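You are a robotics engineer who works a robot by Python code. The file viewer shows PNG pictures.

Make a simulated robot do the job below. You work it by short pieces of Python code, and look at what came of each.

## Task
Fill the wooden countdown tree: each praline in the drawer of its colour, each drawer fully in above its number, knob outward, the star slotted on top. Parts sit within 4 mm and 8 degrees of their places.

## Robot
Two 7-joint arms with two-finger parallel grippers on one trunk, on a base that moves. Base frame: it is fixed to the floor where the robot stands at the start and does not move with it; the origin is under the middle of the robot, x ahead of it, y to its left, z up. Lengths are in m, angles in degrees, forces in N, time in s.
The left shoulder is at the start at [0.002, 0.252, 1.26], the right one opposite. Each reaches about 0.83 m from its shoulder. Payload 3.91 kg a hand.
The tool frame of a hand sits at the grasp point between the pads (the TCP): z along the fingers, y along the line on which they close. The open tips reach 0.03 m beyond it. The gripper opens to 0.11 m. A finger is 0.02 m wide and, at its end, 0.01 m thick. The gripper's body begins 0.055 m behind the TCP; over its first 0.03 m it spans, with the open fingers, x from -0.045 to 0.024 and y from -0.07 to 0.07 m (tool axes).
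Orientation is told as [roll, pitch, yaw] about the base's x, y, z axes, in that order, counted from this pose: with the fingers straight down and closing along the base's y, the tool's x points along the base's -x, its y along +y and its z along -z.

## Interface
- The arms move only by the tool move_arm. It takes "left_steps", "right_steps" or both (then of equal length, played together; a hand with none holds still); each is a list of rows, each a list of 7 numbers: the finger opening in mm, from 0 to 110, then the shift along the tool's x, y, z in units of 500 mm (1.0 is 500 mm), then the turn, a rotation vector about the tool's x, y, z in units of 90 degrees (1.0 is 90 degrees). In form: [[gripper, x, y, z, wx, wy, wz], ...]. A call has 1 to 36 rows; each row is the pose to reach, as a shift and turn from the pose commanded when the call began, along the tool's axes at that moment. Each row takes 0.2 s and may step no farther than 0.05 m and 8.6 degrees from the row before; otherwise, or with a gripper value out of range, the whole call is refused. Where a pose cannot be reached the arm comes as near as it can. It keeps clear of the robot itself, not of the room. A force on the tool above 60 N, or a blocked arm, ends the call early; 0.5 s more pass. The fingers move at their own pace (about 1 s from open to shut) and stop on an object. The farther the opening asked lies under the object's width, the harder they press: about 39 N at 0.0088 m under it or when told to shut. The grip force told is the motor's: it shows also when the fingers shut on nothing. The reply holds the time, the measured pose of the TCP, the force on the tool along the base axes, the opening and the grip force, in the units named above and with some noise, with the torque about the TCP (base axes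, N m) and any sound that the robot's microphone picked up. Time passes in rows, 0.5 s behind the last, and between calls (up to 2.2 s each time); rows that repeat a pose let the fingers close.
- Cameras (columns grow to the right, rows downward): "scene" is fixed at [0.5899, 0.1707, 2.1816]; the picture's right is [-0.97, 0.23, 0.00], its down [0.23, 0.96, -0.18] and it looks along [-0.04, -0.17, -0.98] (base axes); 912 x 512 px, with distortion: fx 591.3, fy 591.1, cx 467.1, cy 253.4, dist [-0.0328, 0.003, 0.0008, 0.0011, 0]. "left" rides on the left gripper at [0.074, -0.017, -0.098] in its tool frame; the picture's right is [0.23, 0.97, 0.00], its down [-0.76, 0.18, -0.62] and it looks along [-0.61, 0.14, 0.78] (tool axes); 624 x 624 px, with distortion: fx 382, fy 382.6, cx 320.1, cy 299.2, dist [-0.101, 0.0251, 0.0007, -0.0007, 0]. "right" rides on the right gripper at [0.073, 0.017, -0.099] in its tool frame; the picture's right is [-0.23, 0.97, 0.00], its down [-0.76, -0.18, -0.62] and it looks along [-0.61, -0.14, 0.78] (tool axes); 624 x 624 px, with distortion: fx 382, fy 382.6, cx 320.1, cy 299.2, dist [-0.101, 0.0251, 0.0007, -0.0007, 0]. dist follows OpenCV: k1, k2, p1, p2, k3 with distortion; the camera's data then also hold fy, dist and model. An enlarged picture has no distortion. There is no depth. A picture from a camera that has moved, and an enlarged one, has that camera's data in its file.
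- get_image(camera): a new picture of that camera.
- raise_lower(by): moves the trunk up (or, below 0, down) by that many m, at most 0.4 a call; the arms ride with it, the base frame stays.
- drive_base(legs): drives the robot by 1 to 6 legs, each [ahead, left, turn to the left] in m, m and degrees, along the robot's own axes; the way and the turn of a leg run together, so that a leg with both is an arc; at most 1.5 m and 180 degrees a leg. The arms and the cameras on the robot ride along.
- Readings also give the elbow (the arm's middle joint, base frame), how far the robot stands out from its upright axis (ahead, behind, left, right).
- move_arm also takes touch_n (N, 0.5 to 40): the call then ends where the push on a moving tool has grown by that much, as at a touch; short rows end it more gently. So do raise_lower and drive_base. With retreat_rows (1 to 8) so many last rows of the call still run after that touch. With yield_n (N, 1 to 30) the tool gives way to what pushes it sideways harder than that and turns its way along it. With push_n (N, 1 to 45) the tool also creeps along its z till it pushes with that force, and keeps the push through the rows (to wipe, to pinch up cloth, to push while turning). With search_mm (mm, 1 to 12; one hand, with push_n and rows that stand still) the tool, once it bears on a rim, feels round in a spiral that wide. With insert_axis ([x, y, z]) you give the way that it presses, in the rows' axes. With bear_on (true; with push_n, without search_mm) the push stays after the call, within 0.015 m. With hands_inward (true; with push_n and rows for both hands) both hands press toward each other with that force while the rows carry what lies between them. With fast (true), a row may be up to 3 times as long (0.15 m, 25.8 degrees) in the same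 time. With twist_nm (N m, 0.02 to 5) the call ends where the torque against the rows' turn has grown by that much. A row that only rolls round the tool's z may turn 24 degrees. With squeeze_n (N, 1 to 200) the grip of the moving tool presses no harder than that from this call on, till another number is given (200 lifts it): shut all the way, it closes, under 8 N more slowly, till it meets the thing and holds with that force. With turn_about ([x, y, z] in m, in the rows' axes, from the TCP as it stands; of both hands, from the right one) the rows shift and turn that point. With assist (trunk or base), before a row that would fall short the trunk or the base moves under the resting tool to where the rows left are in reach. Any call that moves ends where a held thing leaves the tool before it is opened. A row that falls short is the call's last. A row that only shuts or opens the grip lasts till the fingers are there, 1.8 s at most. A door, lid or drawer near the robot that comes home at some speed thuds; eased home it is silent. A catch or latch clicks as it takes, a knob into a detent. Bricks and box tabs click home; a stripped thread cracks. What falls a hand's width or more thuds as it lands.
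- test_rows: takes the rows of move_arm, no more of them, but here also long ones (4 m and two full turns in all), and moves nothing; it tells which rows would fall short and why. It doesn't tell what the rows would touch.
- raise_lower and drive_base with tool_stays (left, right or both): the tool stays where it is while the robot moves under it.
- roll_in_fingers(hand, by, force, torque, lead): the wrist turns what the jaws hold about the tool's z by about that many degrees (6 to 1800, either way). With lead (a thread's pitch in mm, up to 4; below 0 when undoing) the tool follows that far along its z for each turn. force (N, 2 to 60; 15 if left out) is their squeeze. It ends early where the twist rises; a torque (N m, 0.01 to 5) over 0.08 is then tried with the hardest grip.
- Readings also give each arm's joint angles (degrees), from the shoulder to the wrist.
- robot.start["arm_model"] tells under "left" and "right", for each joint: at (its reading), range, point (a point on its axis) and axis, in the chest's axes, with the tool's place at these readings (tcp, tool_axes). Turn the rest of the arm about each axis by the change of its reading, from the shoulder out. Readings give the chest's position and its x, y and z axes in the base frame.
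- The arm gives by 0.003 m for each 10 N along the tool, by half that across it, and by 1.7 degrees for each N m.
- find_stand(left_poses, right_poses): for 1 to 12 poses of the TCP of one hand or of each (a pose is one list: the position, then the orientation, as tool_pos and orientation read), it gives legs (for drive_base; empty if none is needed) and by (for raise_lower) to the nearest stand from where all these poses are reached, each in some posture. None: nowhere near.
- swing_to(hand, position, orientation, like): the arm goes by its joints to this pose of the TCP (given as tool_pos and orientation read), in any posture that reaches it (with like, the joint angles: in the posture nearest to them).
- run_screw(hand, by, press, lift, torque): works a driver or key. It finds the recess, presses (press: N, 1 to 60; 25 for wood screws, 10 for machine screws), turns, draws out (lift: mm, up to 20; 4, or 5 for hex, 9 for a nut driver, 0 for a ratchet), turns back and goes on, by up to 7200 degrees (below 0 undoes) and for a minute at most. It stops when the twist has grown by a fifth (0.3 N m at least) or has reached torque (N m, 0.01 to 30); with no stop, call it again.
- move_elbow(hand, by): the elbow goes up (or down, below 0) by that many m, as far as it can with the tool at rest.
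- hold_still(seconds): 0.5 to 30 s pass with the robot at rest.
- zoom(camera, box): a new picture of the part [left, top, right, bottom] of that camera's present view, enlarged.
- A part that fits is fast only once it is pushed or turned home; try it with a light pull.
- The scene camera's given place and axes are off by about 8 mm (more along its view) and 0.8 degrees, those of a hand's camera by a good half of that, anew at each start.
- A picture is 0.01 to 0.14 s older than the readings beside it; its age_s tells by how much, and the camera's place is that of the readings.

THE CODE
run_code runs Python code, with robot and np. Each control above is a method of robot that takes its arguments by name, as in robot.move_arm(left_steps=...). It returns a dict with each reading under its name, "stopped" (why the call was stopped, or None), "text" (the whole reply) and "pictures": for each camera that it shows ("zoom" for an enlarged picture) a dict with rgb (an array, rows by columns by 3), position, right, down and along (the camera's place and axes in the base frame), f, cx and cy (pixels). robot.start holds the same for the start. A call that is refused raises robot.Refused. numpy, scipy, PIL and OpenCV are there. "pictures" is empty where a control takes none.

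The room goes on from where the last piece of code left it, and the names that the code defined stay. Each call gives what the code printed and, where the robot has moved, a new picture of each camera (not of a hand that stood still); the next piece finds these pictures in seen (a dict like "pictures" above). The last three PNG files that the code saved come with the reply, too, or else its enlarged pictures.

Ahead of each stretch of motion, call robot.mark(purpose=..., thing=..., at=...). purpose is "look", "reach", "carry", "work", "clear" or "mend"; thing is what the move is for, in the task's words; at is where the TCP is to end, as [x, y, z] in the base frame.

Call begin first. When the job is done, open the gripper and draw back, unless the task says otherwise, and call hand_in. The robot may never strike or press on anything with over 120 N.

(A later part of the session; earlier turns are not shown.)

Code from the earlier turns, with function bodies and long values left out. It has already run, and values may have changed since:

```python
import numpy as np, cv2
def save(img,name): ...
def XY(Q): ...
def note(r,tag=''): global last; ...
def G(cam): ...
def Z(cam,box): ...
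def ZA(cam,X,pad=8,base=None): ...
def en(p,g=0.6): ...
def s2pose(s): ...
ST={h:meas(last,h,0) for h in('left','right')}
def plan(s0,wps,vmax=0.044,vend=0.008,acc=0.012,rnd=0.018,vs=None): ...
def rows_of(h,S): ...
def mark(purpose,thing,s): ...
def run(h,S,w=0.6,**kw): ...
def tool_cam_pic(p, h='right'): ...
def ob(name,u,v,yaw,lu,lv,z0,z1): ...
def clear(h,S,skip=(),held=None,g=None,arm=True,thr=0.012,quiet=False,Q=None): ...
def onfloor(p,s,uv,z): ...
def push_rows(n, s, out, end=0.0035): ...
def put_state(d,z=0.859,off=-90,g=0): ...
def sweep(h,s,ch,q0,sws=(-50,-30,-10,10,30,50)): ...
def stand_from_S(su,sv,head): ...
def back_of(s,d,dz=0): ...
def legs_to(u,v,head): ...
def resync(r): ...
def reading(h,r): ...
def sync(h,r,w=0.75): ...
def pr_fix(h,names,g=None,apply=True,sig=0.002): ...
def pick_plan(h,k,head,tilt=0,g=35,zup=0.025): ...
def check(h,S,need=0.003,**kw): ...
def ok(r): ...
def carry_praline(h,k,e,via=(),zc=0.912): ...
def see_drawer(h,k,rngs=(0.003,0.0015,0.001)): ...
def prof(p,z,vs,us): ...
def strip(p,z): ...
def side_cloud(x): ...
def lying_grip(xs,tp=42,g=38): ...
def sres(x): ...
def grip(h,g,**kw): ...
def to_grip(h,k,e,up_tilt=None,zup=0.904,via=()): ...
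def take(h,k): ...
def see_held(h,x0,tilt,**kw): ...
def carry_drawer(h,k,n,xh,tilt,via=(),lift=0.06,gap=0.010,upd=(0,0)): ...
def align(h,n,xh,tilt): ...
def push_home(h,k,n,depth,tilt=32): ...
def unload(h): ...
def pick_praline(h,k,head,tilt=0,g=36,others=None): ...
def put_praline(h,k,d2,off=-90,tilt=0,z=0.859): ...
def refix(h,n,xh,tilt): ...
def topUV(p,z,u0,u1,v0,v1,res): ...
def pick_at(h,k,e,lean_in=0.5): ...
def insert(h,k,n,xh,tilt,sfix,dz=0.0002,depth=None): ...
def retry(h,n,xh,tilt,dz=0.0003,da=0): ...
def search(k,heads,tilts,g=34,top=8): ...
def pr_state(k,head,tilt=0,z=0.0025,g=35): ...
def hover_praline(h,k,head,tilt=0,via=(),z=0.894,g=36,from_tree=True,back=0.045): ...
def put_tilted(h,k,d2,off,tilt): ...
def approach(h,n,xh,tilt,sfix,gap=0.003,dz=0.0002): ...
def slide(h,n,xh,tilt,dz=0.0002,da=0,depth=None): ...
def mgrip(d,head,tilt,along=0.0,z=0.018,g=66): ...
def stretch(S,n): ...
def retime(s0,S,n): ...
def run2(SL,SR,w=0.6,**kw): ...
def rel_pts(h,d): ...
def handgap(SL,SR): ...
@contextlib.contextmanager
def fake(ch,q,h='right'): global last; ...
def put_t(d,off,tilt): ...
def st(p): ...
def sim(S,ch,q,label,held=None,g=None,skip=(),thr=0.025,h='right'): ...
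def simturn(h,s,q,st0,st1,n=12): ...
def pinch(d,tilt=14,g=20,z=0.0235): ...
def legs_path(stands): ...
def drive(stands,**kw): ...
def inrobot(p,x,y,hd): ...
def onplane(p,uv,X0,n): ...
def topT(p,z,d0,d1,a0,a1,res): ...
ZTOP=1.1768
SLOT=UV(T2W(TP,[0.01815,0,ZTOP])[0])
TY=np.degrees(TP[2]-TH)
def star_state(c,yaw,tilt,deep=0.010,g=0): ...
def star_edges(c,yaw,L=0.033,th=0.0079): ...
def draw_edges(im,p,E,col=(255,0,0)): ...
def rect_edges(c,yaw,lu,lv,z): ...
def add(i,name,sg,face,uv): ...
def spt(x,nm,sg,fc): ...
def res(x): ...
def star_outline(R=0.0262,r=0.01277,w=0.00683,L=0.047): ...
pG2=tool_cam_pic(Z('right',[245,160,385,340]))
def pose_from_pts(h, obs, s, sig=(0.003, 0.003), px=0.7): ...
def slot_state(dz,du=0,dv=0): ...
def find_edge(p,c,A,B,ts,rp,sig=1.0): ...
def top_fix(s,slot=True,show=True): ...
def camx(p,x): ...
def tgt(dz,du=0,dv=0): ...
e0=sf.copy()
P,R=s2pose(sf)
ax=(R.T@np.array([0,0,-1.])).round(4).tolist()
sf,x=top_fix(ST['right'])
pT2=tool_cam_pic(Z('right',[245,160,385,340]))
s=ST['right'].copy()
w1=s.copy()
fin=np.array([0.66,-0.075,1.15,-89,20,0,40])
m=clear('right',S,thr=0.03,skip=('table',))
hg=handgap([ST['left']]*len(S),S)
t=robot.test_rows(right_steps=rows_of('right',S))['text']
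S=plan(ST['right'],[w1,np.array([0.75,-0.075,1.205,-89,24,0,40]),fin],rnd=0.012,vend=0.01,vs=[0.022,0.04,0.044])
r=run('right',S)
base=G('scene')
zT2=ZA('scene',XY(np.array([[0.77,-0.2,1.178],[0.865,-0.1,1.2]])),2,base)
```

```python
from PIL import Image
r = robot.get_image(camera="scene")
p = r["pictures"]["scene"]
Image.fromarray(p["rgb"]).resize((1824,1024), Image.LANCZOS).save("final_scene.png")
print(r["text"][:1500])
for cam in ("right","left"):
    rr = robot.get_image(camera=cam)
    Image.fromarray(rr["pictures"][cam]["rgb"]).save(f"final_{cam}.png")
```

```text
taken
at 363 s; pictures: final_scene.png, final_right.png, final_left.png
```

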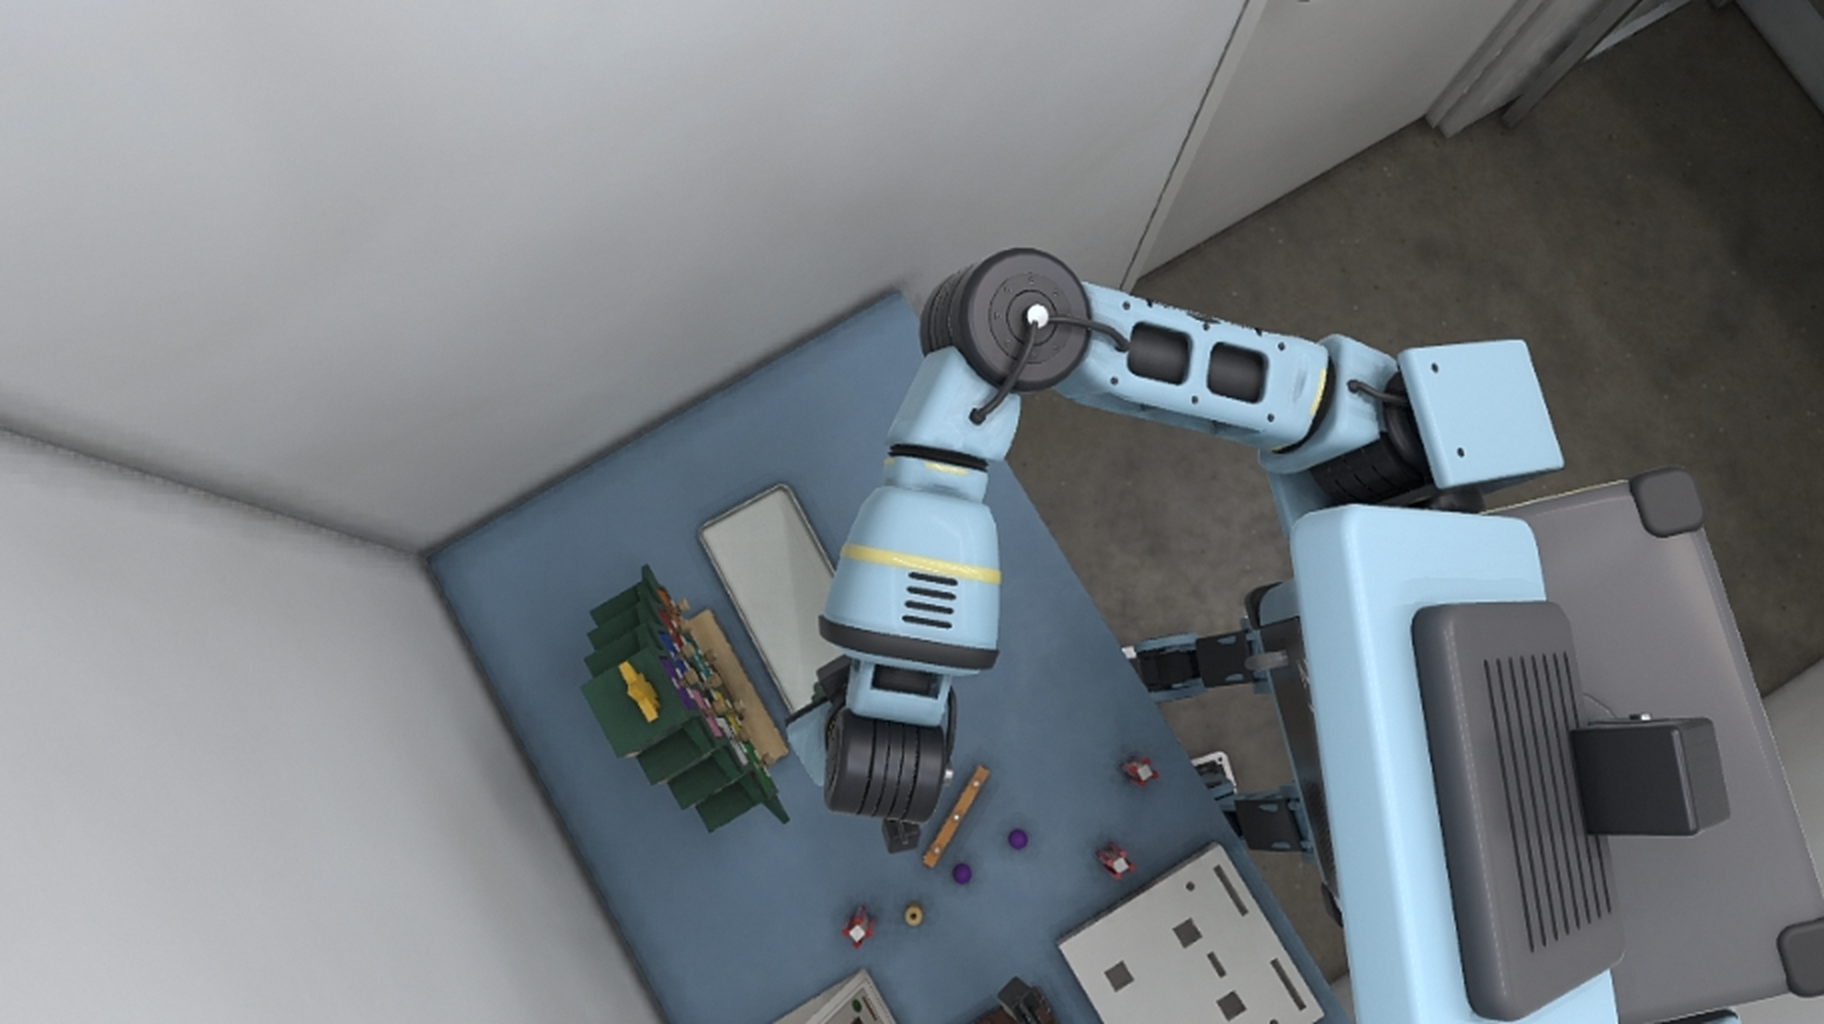

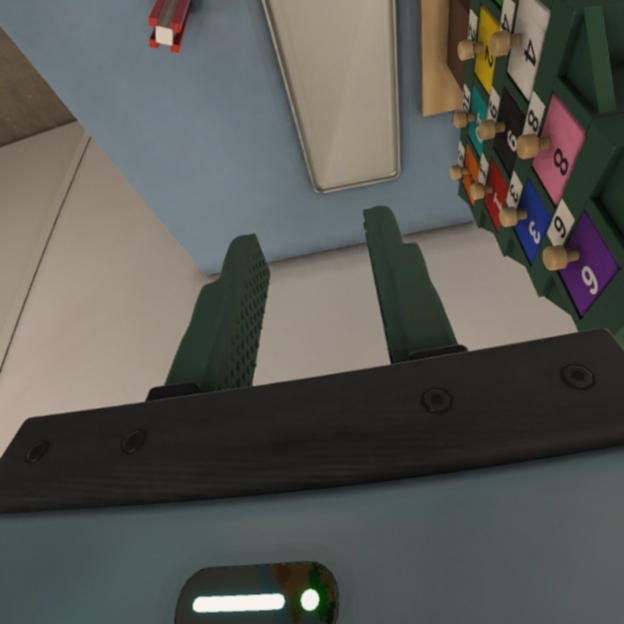

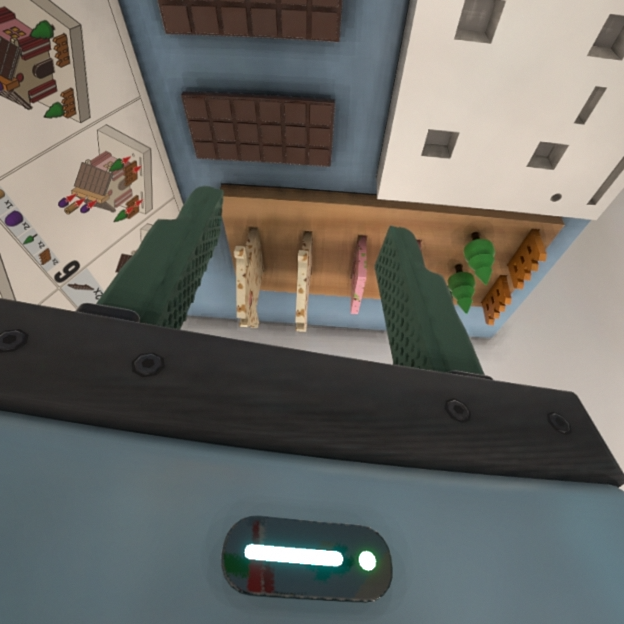

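```python
z = robot.zoom(camera="right", box=[400,0,624,330])
im = Image.fromarray(z["pictures"]["zoom"]["rgb"]).rotate(90, expand=True)
im.save("final_zoom_r.png")
z = robot.zoom(camera="scene", box=[275,270,415,425])
Image.fromarray(z["pictures"]["zoom"]["rgb"]).save("final_zoom_s.png")
```

```text
at 363 s; pictures: final_zoom_r.png, final_zoom_s.png
```

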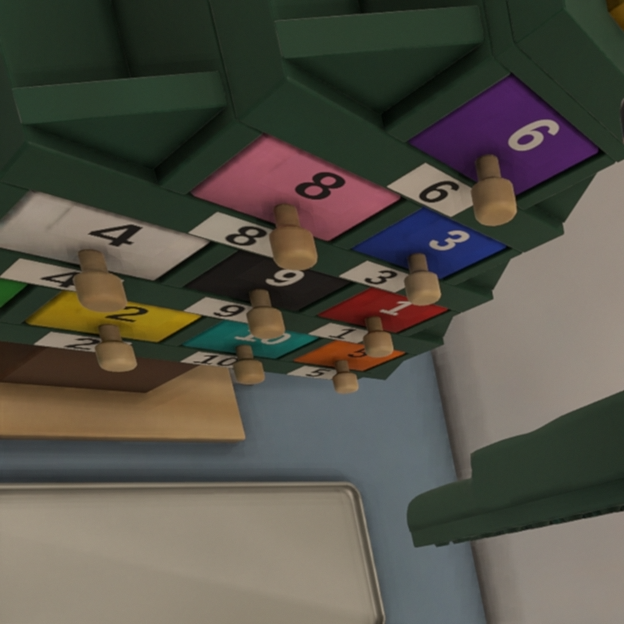

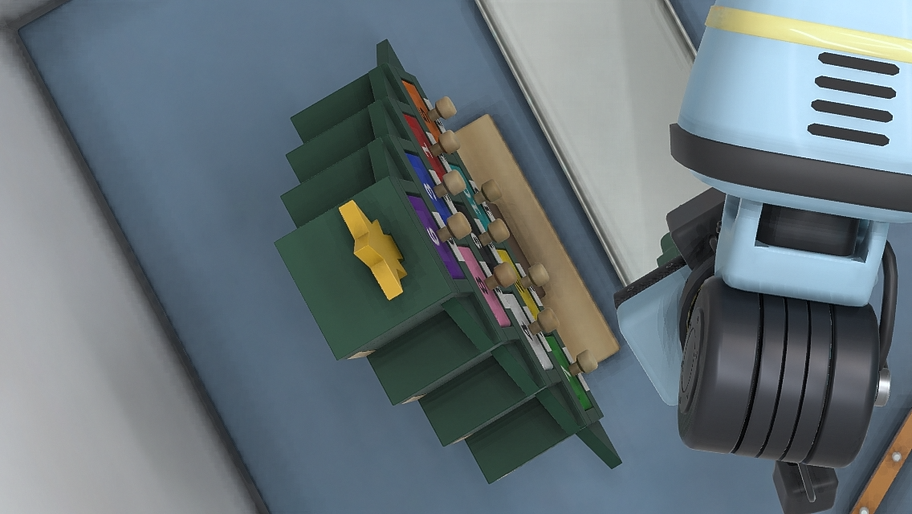

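Request:
hand_in()

```text
Handed in.
```

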